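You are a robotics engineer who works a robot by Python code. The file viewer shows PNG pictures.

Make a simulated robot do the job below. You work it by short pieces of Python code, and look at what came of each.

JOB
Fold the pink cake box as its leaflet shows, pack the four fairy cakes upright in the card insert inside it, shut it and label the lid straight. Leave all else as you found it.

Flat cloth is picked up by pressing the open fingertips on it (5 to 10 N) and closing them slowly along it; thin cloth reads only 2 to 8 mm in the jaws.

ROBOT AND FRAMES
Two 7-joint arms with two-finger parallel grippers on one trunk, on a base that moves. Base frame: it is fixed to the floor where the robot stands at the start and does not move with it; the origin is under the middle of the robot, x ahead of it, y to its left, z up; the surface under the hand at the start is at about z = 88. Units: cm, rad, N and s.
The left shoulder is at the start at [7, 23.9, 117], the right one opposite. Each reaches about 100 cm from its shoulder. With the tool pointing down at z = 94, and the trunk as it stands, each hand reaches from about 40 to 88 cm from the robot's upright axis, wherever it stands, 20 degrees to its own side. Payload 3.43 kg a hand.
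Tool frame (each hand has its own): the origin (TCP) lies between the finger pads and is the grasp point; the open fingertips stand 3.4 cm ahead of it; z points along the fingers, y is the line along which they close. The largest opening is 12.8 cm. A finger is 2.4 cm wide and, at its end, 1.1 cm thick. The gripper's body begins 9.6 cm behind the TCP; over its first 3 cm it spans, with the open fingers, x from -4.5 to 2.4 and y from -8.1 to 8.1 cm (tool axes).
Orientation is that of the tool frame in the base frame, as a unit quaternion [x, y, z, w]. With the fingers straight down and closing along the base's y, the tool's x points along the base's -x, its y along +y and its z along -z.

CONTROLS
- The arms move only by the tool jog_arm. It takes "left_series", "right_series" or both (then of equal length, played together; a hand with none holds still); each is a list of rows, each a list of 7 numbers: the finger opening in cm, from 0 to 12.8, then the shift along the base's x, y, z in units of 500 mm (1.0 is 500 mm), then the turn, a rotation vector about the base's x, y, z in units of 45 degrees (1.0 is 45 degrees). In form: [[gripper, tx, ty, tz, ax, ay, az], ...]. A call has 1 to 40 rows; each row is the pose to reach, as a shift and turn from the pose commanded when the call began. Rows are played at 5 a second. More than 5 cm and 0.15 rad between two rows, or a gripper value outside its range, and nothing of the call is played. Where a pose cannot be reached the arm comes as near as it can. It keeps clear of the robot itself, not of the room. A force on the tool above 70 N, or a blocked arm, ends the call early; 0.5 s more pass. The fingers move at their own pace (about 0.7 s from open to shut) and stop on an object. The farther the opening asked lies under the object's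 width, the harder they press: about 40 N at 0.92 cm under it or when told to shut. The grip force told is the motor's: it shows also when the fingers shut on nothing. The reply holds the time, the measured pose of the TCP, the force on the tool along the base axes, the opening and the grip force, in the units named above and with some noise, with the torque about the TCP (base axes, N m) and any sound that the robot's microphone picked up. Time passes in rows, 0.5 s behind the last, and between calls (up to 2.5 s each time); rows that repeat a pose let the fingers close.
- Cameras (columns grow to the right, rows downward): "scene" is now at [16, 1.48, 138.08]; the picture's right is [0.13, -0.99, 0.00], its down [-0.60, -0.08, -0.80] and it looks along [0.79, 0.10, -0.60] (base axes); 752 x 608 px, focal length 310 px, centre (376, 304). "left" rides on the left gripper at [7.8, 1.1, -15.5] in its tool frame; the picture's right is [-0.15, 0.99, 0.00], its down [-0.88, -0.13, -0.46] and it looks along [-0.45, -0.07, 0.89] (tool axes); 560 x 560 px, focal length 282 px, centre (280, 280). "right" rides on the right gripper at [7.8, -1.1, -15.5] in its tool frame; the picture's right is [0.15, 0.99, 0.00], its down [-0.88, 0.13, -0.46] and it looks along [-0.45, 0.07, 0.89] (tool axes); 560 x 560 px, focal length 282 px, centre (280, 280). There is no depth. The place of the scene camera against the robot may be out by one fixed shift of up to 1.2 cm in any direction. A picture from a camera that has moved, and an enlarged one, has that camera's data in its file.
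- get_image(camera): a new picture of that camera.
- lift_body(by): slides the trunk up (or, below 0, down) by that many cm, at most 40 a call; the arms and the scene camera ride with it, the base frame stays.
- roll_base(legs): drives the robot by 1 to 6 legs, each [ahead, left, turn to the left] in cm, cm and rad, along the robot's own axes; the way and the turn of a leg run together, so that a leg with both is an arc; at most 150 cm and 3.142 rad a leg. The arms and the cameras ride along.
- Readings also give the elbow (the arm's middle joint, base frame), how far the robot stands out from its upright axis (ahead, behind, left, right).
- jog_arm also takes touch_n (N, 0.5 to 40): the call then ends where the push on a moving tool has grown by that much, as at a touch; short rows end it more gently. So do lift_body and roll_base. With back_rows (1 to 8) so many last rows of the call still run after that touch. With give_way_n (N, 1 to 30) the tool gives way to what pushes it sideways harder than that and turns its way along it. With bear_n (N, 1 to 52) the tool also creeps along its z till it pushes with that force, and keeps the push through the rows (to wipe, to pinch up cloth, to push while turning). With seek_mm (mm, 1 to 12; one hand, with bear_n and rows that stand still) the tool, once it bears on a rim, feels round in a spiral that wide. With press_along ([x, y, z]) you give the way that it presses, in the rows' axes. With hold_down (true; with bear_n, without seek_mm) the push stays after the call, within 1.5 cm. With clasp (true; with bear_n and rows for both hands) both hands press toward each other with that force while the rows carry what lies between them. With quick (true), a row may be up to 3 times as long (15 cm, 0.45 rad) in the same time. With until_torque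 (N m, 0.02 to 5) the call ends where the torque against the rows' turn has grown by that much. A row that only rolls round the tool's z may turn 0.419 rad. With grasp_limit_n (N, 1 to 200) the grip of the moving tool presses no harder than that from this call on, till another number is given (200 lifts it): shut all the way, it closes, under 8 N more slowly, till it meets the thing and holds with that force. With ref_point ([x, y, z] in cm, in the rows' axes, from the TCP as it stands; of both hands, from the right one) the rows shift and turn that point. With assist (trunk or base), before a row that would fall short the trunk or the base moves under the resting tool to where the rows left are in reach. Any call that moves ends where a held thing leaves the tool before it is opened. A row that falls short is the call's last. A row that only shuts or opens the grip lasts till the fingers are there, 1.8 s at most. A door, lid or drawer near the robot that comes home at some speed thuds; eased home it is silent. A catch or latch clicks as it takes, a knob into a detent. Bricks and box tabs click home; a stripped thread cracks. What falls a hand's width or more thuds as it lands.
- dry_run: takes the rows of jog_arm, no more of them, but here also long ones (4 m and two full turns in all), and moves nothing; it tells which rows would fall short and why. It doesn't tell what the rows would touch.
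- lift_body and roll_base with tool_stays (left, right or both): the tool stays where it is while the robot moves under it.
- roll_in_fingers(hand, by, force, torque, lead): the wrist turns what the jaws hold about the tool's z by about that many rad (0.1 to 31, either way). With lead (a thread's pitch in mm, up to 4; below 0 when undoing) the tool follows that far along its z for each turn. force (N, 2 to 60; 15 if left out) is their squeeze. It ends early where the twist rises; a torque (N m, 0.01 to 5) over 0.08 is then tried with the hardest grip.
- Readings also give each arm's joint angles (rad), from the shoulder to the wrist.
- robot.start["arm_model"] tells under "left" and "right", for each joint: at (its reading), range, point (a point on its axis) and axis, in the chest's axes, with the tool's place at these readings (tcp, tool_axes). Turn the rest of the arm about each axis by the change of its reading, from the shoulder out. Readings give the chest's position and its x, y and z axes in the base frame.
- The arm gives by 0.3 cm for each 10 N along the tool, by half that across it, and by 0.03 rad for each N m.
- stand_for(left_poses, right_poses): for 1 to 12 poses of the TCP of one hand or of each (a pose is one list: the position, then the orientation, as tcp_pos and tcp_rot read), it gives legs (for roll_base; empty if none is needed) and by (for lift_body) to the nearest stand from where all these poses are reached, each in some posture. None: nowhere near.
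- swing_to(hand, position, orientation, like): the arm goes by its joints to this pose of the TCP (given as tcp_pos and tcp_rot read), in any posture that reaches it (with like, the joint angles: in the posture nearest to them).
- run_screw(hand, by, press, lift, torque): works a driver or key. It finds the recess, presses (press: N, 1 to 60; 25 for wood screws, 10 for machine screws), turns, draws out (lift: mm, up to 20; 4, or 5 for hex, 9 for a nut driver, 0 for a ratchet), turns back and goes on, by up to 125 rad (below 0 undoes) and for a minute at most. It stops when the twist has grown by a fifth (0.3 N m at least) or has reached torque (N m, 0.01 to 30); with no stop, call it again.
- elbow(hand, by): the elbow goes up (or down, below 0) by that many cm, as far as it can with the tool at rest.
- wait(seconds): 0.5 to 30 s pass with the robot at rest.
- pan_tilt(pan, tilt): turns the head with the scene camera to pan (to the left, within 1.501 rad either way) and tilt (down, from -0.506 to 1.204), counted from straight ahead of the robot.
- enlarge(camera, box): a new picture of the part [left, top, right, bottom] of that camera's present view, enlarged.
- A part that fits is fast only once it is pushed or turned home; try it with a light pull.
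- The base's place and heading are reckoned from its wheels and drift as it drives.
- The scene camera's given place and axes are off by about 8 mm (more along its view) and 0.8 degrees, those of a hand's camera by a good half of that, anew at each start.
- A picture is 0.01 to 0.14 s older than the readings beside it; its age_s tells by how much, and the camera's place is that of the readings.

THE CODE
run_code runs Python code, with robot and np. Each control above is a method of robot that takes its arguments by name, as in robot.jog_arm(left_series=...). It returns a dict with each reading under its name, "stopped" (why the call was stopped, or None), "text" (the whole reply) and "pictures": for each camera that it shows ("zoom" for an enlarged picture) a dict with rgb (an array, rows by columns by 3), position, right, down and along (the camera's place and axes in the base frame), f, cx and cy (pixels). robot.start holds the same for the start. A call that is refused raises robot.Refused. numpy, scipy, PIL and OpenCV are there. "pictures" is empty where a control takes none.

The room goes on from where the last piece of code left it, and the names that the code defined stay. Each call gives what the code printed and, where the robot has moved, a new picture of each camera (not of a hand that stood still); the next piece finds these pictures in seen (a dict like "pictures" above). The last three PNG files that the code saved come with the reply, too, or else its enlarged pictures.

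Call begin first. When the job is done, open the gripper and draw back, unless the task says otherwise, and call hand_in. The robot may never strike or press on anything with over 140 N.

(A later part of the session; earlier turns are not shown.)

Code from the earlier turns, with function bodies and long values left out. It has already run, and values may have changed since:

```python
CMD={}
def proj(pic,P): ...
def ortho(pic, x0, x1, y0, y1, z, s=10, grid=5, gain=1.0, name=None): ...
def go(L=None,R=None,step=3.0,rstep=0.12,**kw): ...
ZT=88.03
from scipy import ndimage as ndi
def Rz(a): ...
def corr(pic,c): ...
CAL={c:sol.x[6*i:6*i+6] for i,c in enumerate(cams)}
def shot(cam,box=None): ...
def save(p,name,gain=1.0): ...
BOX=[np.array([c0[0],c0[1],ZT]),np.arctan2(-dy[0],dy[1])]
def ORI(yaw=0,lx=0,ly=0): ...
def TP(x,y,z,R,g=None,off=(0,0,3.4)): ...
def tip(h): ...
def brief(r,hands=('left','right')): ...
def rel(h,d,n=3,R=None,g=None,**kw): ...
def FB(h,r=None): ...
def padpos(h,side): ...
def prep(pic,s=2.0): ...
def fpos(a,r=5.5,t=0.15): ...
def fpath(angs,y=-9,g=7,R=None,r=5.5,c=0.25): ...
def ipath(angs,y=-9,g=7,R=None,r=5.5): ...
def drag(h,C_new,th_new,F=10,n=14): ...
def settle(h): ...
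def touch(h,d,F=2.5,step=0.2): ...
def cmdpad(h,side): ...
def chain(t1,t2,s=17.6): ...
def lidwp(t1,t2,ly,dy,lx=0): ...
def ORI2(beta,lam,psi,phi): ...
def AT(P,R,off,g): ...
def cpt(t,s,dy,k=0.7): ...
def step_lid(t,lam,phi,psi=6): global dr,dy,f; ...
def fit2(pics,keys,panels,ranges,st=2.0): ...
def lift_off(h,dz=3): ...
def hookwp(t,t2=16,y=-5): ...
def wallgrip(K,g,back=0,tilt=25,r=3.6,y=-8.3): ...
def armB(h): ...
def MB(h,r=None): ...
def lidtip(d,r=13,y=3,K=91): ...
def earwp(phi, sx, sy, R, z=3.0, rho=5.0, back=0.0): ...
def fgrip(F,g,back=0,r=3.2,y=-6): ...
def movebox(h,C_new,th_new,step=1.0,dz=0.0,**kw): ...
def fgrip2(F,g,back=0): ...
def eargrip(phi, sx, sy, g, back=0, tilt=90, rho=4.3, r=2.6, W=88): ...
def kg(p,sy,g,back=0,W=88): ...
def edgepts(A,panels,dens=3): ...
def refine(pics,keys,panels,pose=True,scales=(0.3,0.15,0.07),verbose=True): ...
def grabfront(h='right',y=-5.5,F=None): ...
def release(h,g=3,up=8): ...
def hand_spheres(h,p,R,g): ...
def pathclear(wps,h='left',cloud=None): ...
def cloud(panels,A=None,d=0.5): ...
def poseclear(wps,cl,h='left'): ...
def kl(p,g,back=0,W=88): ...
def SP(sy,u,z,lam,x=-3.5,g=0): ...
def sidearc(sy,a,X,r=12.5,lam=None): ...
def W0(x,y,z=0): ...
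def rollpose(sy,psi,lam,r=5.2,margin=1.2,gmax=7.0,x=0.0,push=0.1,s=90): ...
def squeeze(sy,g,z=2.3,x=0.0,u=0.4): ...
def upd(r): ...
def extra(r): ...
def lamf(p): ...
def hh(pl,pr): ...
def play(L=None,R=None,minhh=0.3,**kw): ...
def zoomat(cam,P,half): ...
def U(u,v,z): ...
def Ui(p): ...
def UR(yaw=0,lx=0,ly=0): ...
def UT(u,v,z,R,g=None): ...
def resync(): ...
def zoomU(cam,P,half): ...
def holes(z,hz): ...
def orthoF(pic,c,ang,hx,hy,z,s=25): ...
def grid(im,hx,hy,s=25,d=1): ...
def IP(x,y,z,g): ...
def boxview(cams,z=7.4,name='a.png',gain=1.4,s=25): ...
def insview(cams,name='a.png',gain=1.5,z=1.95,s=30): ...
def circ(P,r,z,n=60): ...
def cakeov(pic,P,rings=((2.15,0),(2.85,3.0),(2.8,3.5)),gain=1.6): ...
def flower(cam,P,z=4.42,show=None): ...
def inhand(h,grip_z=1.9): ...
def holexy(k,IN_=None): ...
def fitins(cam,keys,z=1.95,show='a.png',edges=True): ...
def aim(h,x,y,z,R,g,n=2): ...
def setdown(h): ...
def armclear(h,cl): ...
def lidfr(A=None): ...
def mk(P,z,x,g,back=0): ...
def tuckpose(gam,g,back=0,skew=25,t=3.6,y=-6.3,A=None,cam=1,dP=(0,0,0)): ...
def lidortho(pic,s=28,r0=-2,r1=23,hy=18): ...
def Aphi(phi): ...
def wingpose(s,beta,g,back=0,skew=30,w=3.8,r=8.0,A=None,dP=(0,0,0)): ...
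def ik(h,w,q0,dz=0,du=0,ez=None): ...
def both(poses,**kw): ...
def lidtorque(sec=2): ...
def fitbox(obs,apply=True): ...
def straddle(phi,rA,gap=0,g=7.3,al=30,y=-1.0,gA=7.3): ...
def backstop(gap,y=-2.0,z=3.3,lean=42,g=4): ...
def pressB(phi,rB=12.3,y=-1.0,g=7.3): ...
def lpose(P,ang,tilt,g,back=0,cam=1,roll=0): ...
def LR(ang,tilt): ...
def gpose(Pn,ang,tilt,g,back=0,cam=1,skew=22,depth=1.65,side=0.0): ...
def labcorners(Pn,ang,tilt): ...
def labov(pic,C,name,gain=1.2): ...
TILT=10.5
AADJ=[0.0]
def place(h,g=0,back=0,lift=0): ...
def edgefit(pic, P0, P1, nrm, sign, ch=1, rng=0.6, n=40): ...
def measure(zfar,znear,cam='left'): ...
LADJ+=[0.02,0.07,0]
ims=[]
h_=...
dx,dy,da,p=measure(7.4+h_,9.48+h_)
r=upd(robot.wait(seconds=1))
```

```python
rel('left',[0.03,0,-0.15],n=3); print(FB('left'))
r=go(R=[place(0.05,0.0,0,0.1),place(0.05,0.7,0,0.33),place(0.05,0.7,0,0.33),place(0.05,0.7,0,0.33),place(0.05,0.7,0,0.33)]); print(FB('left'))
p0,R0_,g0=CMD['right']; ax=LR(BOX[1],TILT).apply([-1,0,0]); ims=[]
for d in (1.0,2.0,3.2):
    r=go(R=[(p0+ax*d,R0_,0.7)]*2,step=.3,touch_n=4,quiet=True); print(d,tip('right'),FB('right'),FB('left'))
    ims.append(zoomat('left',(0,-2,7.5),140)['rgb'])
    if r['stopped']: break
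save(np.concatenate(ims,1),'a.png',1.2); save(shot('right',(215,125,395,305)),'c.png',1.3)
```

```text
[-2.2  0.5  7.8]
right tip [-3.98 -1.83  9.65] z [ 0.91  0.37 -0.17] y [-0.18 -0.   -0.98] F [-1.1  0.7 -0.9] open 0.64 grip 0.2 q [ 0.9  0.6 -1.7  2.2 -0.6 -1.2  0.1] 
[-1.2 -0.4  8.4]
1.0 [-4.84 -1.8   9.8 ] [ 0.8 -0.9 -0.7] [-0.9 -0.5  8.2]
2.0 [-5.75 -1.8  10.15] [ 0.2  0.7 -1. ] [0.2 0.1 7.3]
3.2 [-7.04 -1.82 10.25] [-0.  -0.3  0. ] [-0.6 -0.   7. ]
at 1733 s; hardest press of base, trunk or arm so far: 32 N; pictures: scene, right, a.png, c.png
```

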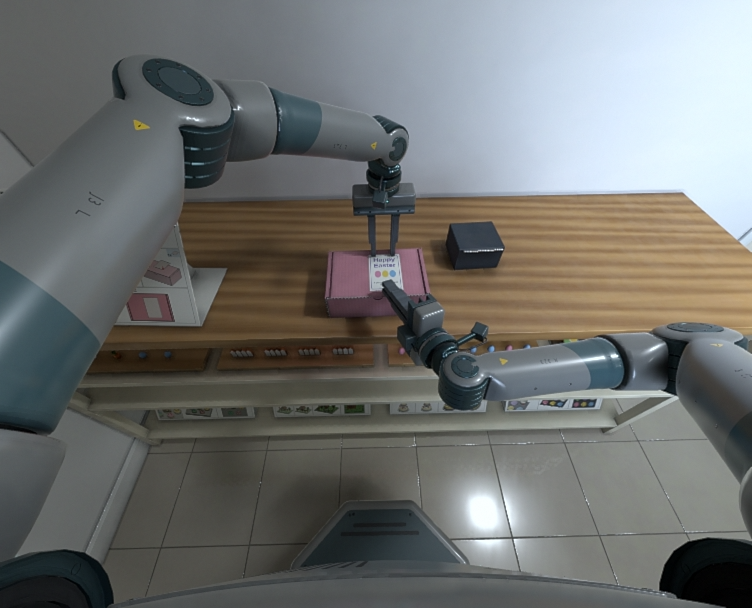

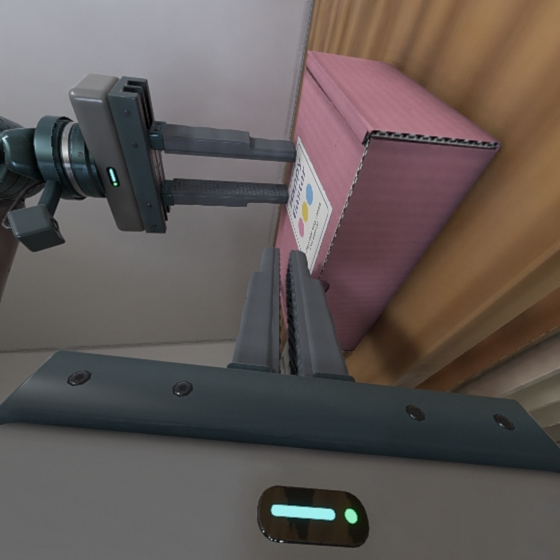

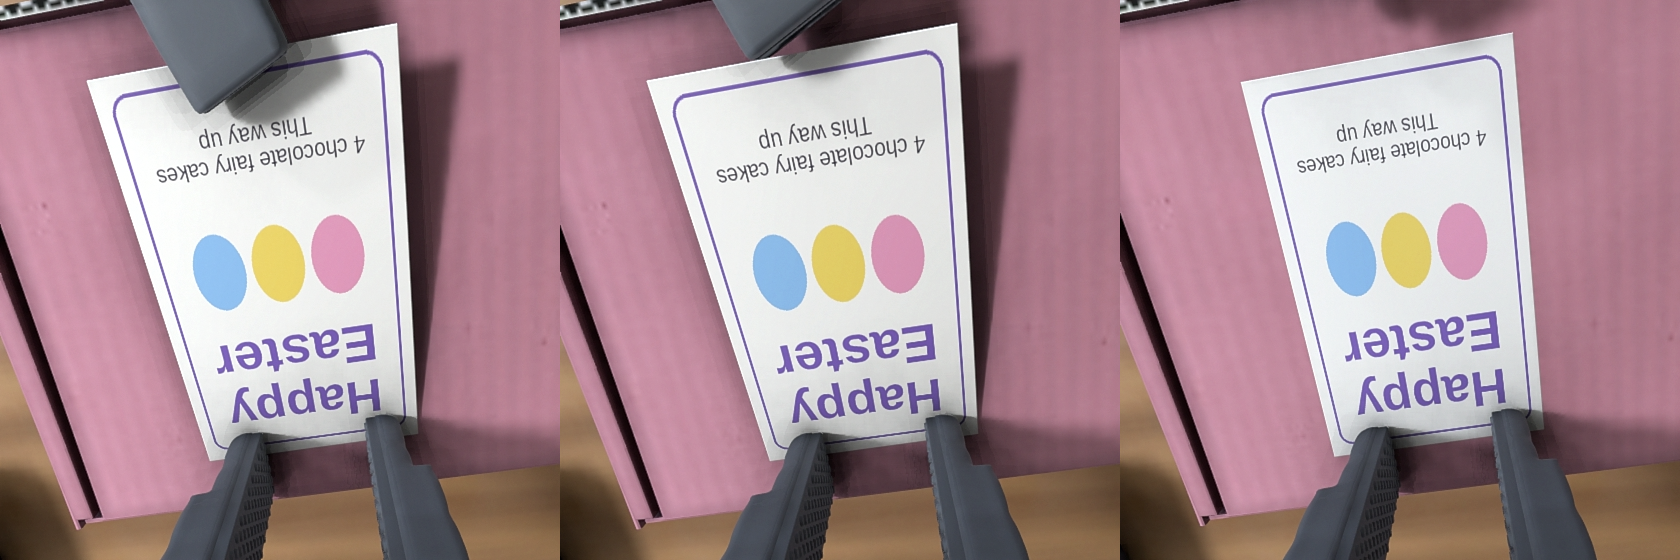

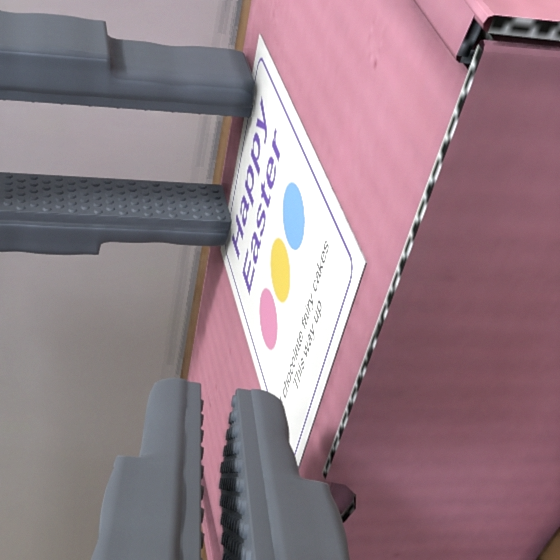

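```python
p0,R0_,g0=CMD['right']
r=go(R=[(p0+ax*3+[0,0,1],R0_,2),(p0+ax*3+Rz(BOX[1]).apply([0,-14,4]),R0_,3)],step=2,touch_n=6,quiet=True); print(r['stopped'],tip('right'))
rel('left',[0,0,1.4],n=2)
def presspt(x,y,g,F=7):
    go(L=[TP(x,y,8.4,ORI(0),g)]*3,quiet=True,step=1.5)
    r=touch('left',[0,0,-1.7],F=2.5,step=.25); z0=tip('left')[2]
    for i in range(4):
        rel('left',[0,0,-0.17],n=3)
        if FB('left')[2]>F-1: break
    r=upd(robot.wait(seconds=1)); print((x,y,g),'z',z0,tip('left'),FB('left'),extra(r))
    rel('left',[0,0,1.3],n=2)
for x,g in ((4.3,4.6),(1.5,4.6),(0,0.3)): presspt(x,-2.1,g)
dx,dy,da=0,0,0
```

```text
None [-10.06 -15.8   14.76]
  | stopped in row 6 (left hand): touch
(4.3, -2.1, 4.6) z 7.56 [ 4.38 -2.1   7.53] [0.5 0.8 6.6] []
  | stopped in row 6 (left hand): touch
(1.5, -2.1, 4.6) z 7.5 [ 1.4  -2.11  7.49] [-1.3  0.1  6.8] []
  | stopped in row 6 (left hand): touch
(0, -2.1, 0.3) z 7.54 [ 0.04 -2.16  7.52] [-2.3  2.   6.1] []
at 1760 s; hardest press of base, trunk or arm so far: 32 N; pictures: scene, right, left
```

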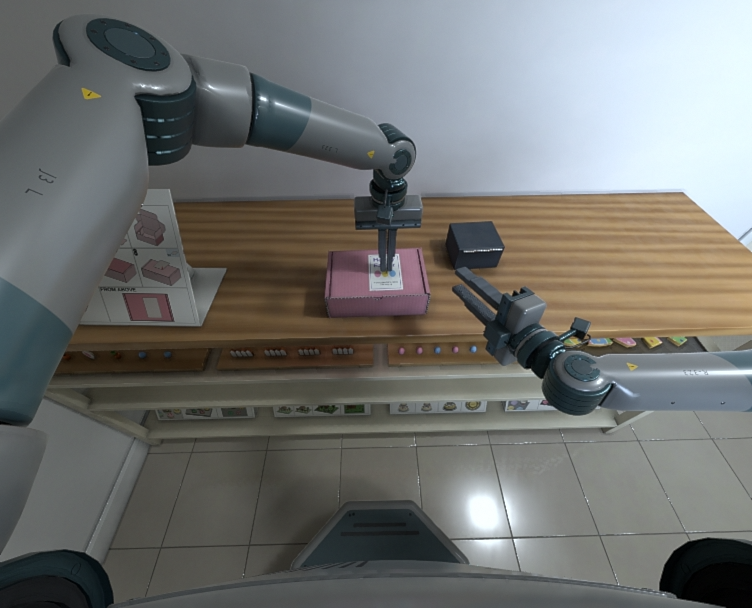

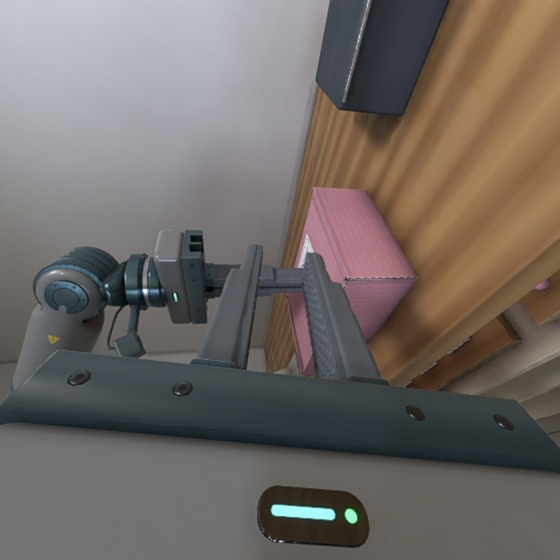

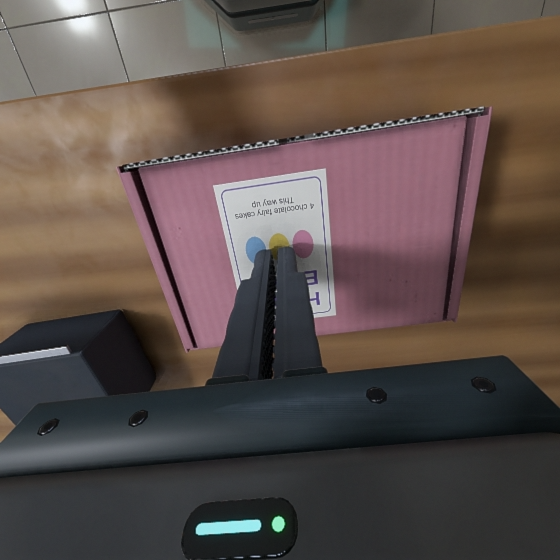

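```python
for x,g in ((-1.5,4.6),(-4.3,4.6),(-4.3,0.8),(-2.2,0.8),(2.2,0.8),(4.3,0.8)): presspt(x,-2.1,g,F=8)
r=go(L=[TP(5,-1.8,11,ORI(0),4),TP(6.5,-1.5,15,ORI(0),12.5)]); upd(robot.wait(seconds=2))
dx,dy,da,p=measure(7.42,7.22); save(p,'a.png',1.3); boxview([shot('left')],z=7.35,s=36,name='b.png',gain=1.2)
```

```text
| stopped in row 6 (left hand): touch
(-1.5, -2.1, 4.6) z 7.41 [-1.42 -2.15  7.38] [1.  1.5 7.9] []
  | stopped in row 7 (left hand): touch
(-4.3, -2.1, 4.6) z 7.2 [-4.36 -2.23  7.15] [-1.5  1.5 11.7] []
  | stopped in row 7 (left hand): touch
(-4.3, -2.1, 0.8) z 7.3 [-4.5  -1.88  7.26] [-1.9  0.9 11.4] []
  | stopped in row 7 (left hand): touch
(-2.2, -2.1, 0.8) z 7.3 [-1.94 -2.08  7.26] [-0.8  1.6 10.8] []
  | stopped in row 7 (left hand): touch
(2.2, -2.1, 0.8) z 7.46 [ 2.16 -2.24  7.43] [-2.5  0.6  8.1] []
  | stopped in row 6 (left hand): touch
(4.3, -2.1, 0.8) z 7.52 [ 4.36 -2.06  7.47] [-1.5  1.   8.2] []
left tip [ 6.3  -1.51 15.08] z [ 0. -0. -1.] y [ 0.  1. -0.] F [ 0.3 -0.4 -0.2] open 12.52 grip 0.0 q [ 1.8  0.  -2.   1.1 -1.2  1.3 -2.2] leaf [35.8, 35.3, 42.4]
label L [0.15 0.08] R [ 0.15 -0.15] far [ 0.02 -0.04] | lid L [0.11 0.52] R [ 0.21 -0.55] back [-0.04  0.04]
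dx 0.02 dy -0.01 angle -0.02 (by far edge 0.09)
at 1804 s; hardest press of base, trunk or arm so far: 32 N; pictures: scene, left, a.png, b.png
```

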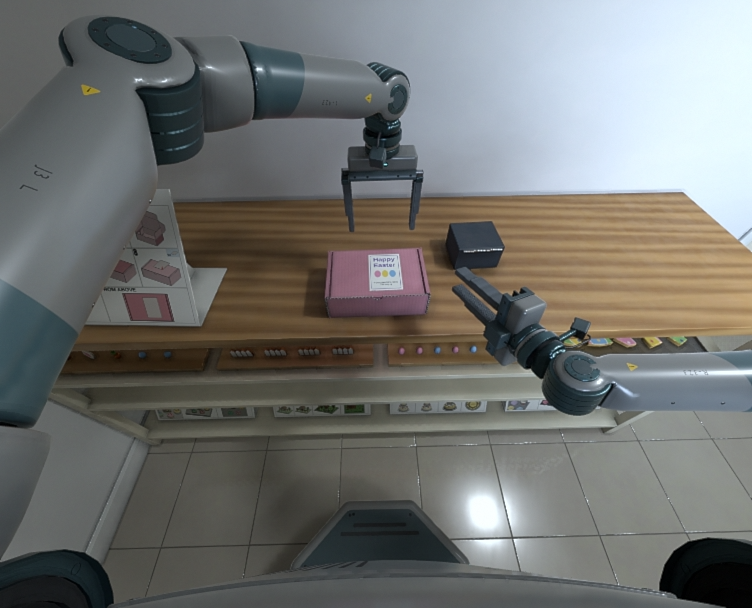

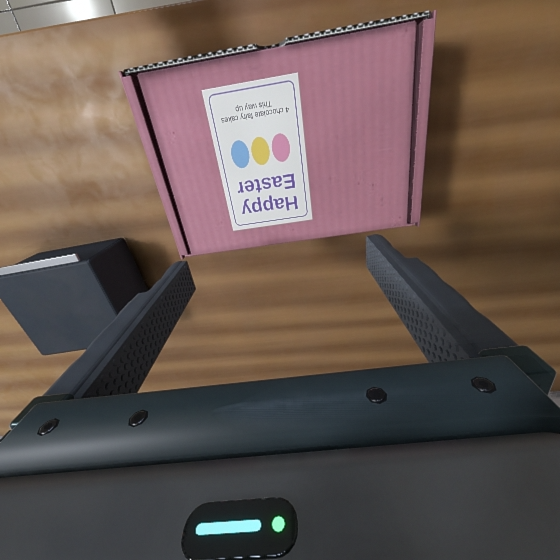

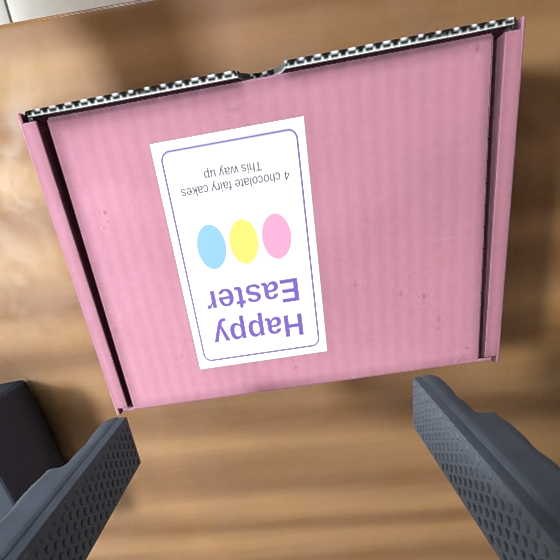

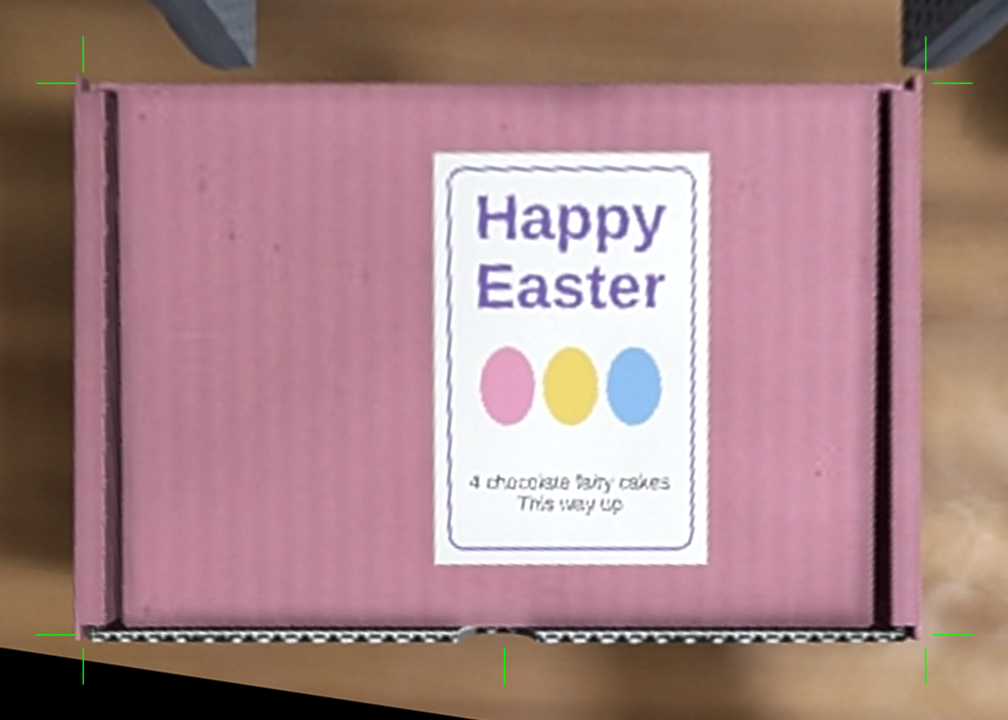

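```python
p0,R0_,g0=CMD['right']
r=go(L=[TP(3,6,24,ORI(0),10),UT(46,12,30,UR(0),10)],R=[(p0+Rz(BOX[1]).apply([-2,-14,8]),R0_,8)],minhh=2)
r=upd(robot.wait(seconds=25)); print(extra(r)); print(r['text'].split('\n')[-2:])
P0s=corr(robot.start['pictures']['scene'],CAL['scene']); Pn=shot('scene')
a=ortho(P0s,30,100,-75,80,ZT,s=6,grid=10,gain=1.4); b=ortho(Pn,30,100,-75,80,ZT,s=6,grid=10,gain=1.4)
save(np.concatenate([a,b],0),'a.png'); save(zoomat('scene',(0,0,4),48),'b.png',1.4)
```

```text
left tip [-11.39  17.11  30.09] z [ 0.01 -0.   -1.  ] y [ 0.02  1.   -0.  ] F [ 0.5 -1.7  0.4] open 10.03 grip 0.1 q [ 2.2  0.6 -2.   1.9 -1.1  1.4 -2. ] leaf [48.3, 41.7, 30.3]
right tip [-12.06 -29.85  22.64] z [ 0.91  0.38 -0.17] y [-0.18  0.   -0.98] F [-0.7  0.5  0.2] open 7.99 grip 0.0 q [ 1.   1.5 -1.6  2.5 -0.6 -0.6  0.4] 
[]
['hardest press of base, trunk or arm so far: 32 N', 'stops so far: 1, the hardest at 85 N']
at 1833 s; hardest press of base, trunk or arm so far: 32 N; pictures: scene, right, left, a.png, b.png
```

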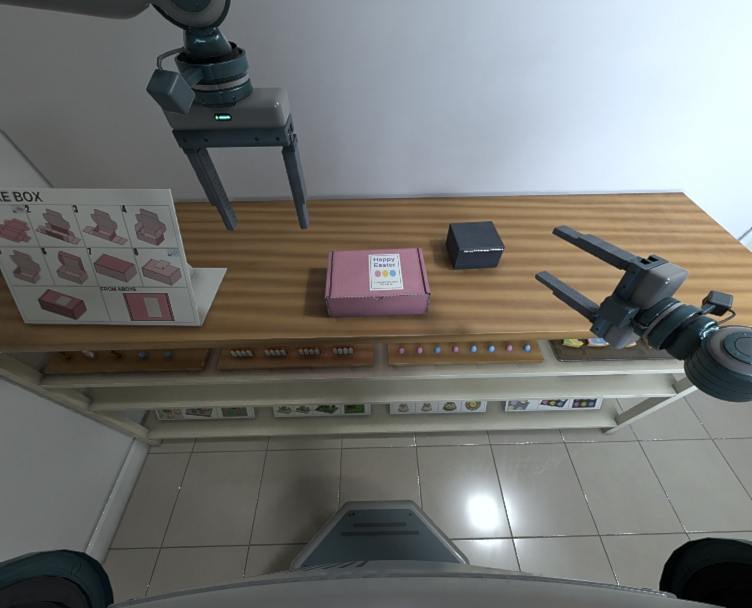

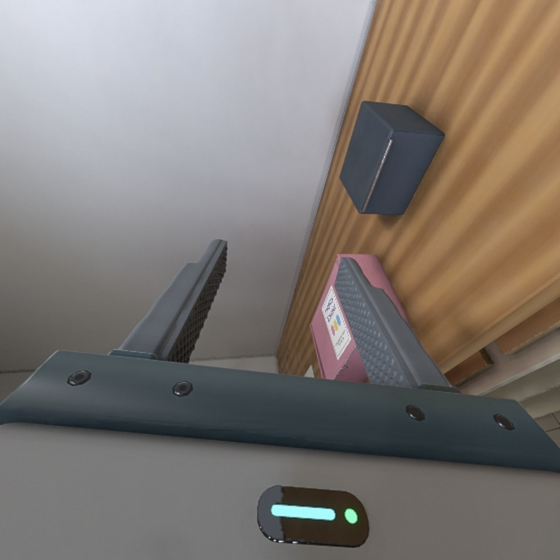

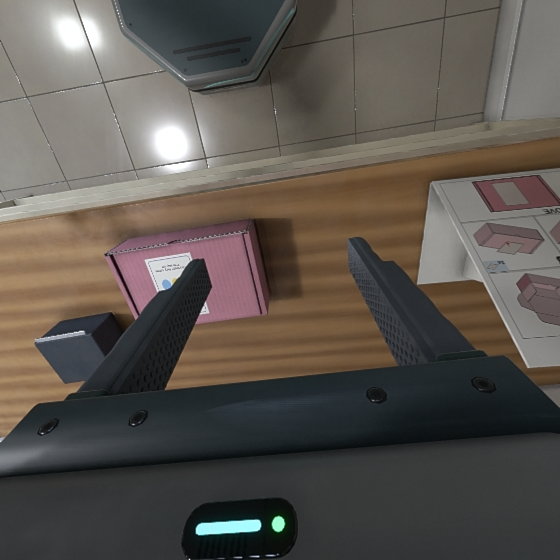

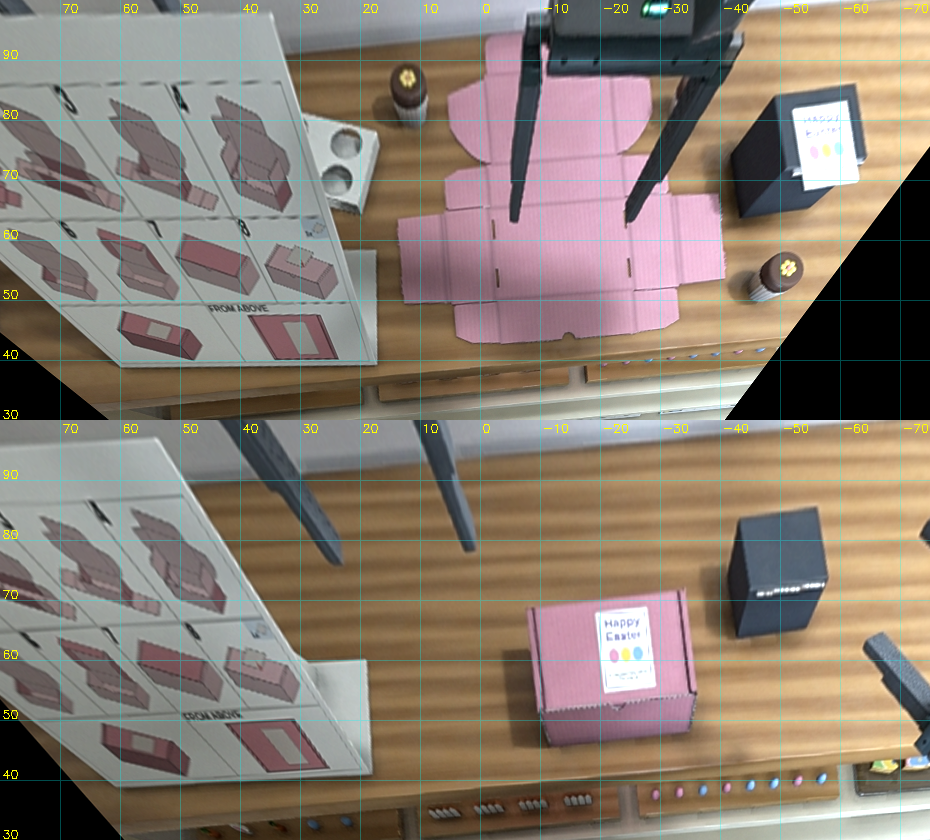

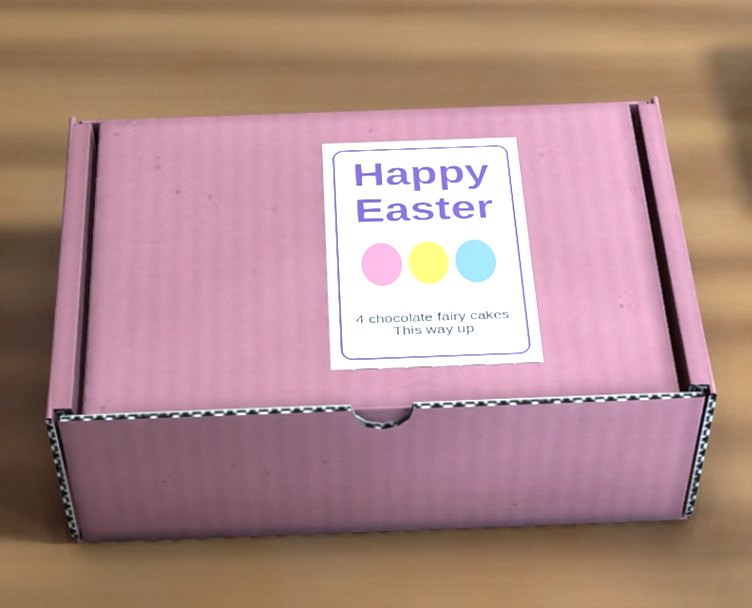

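Request:
hand_in()

```text
Handed in.
```

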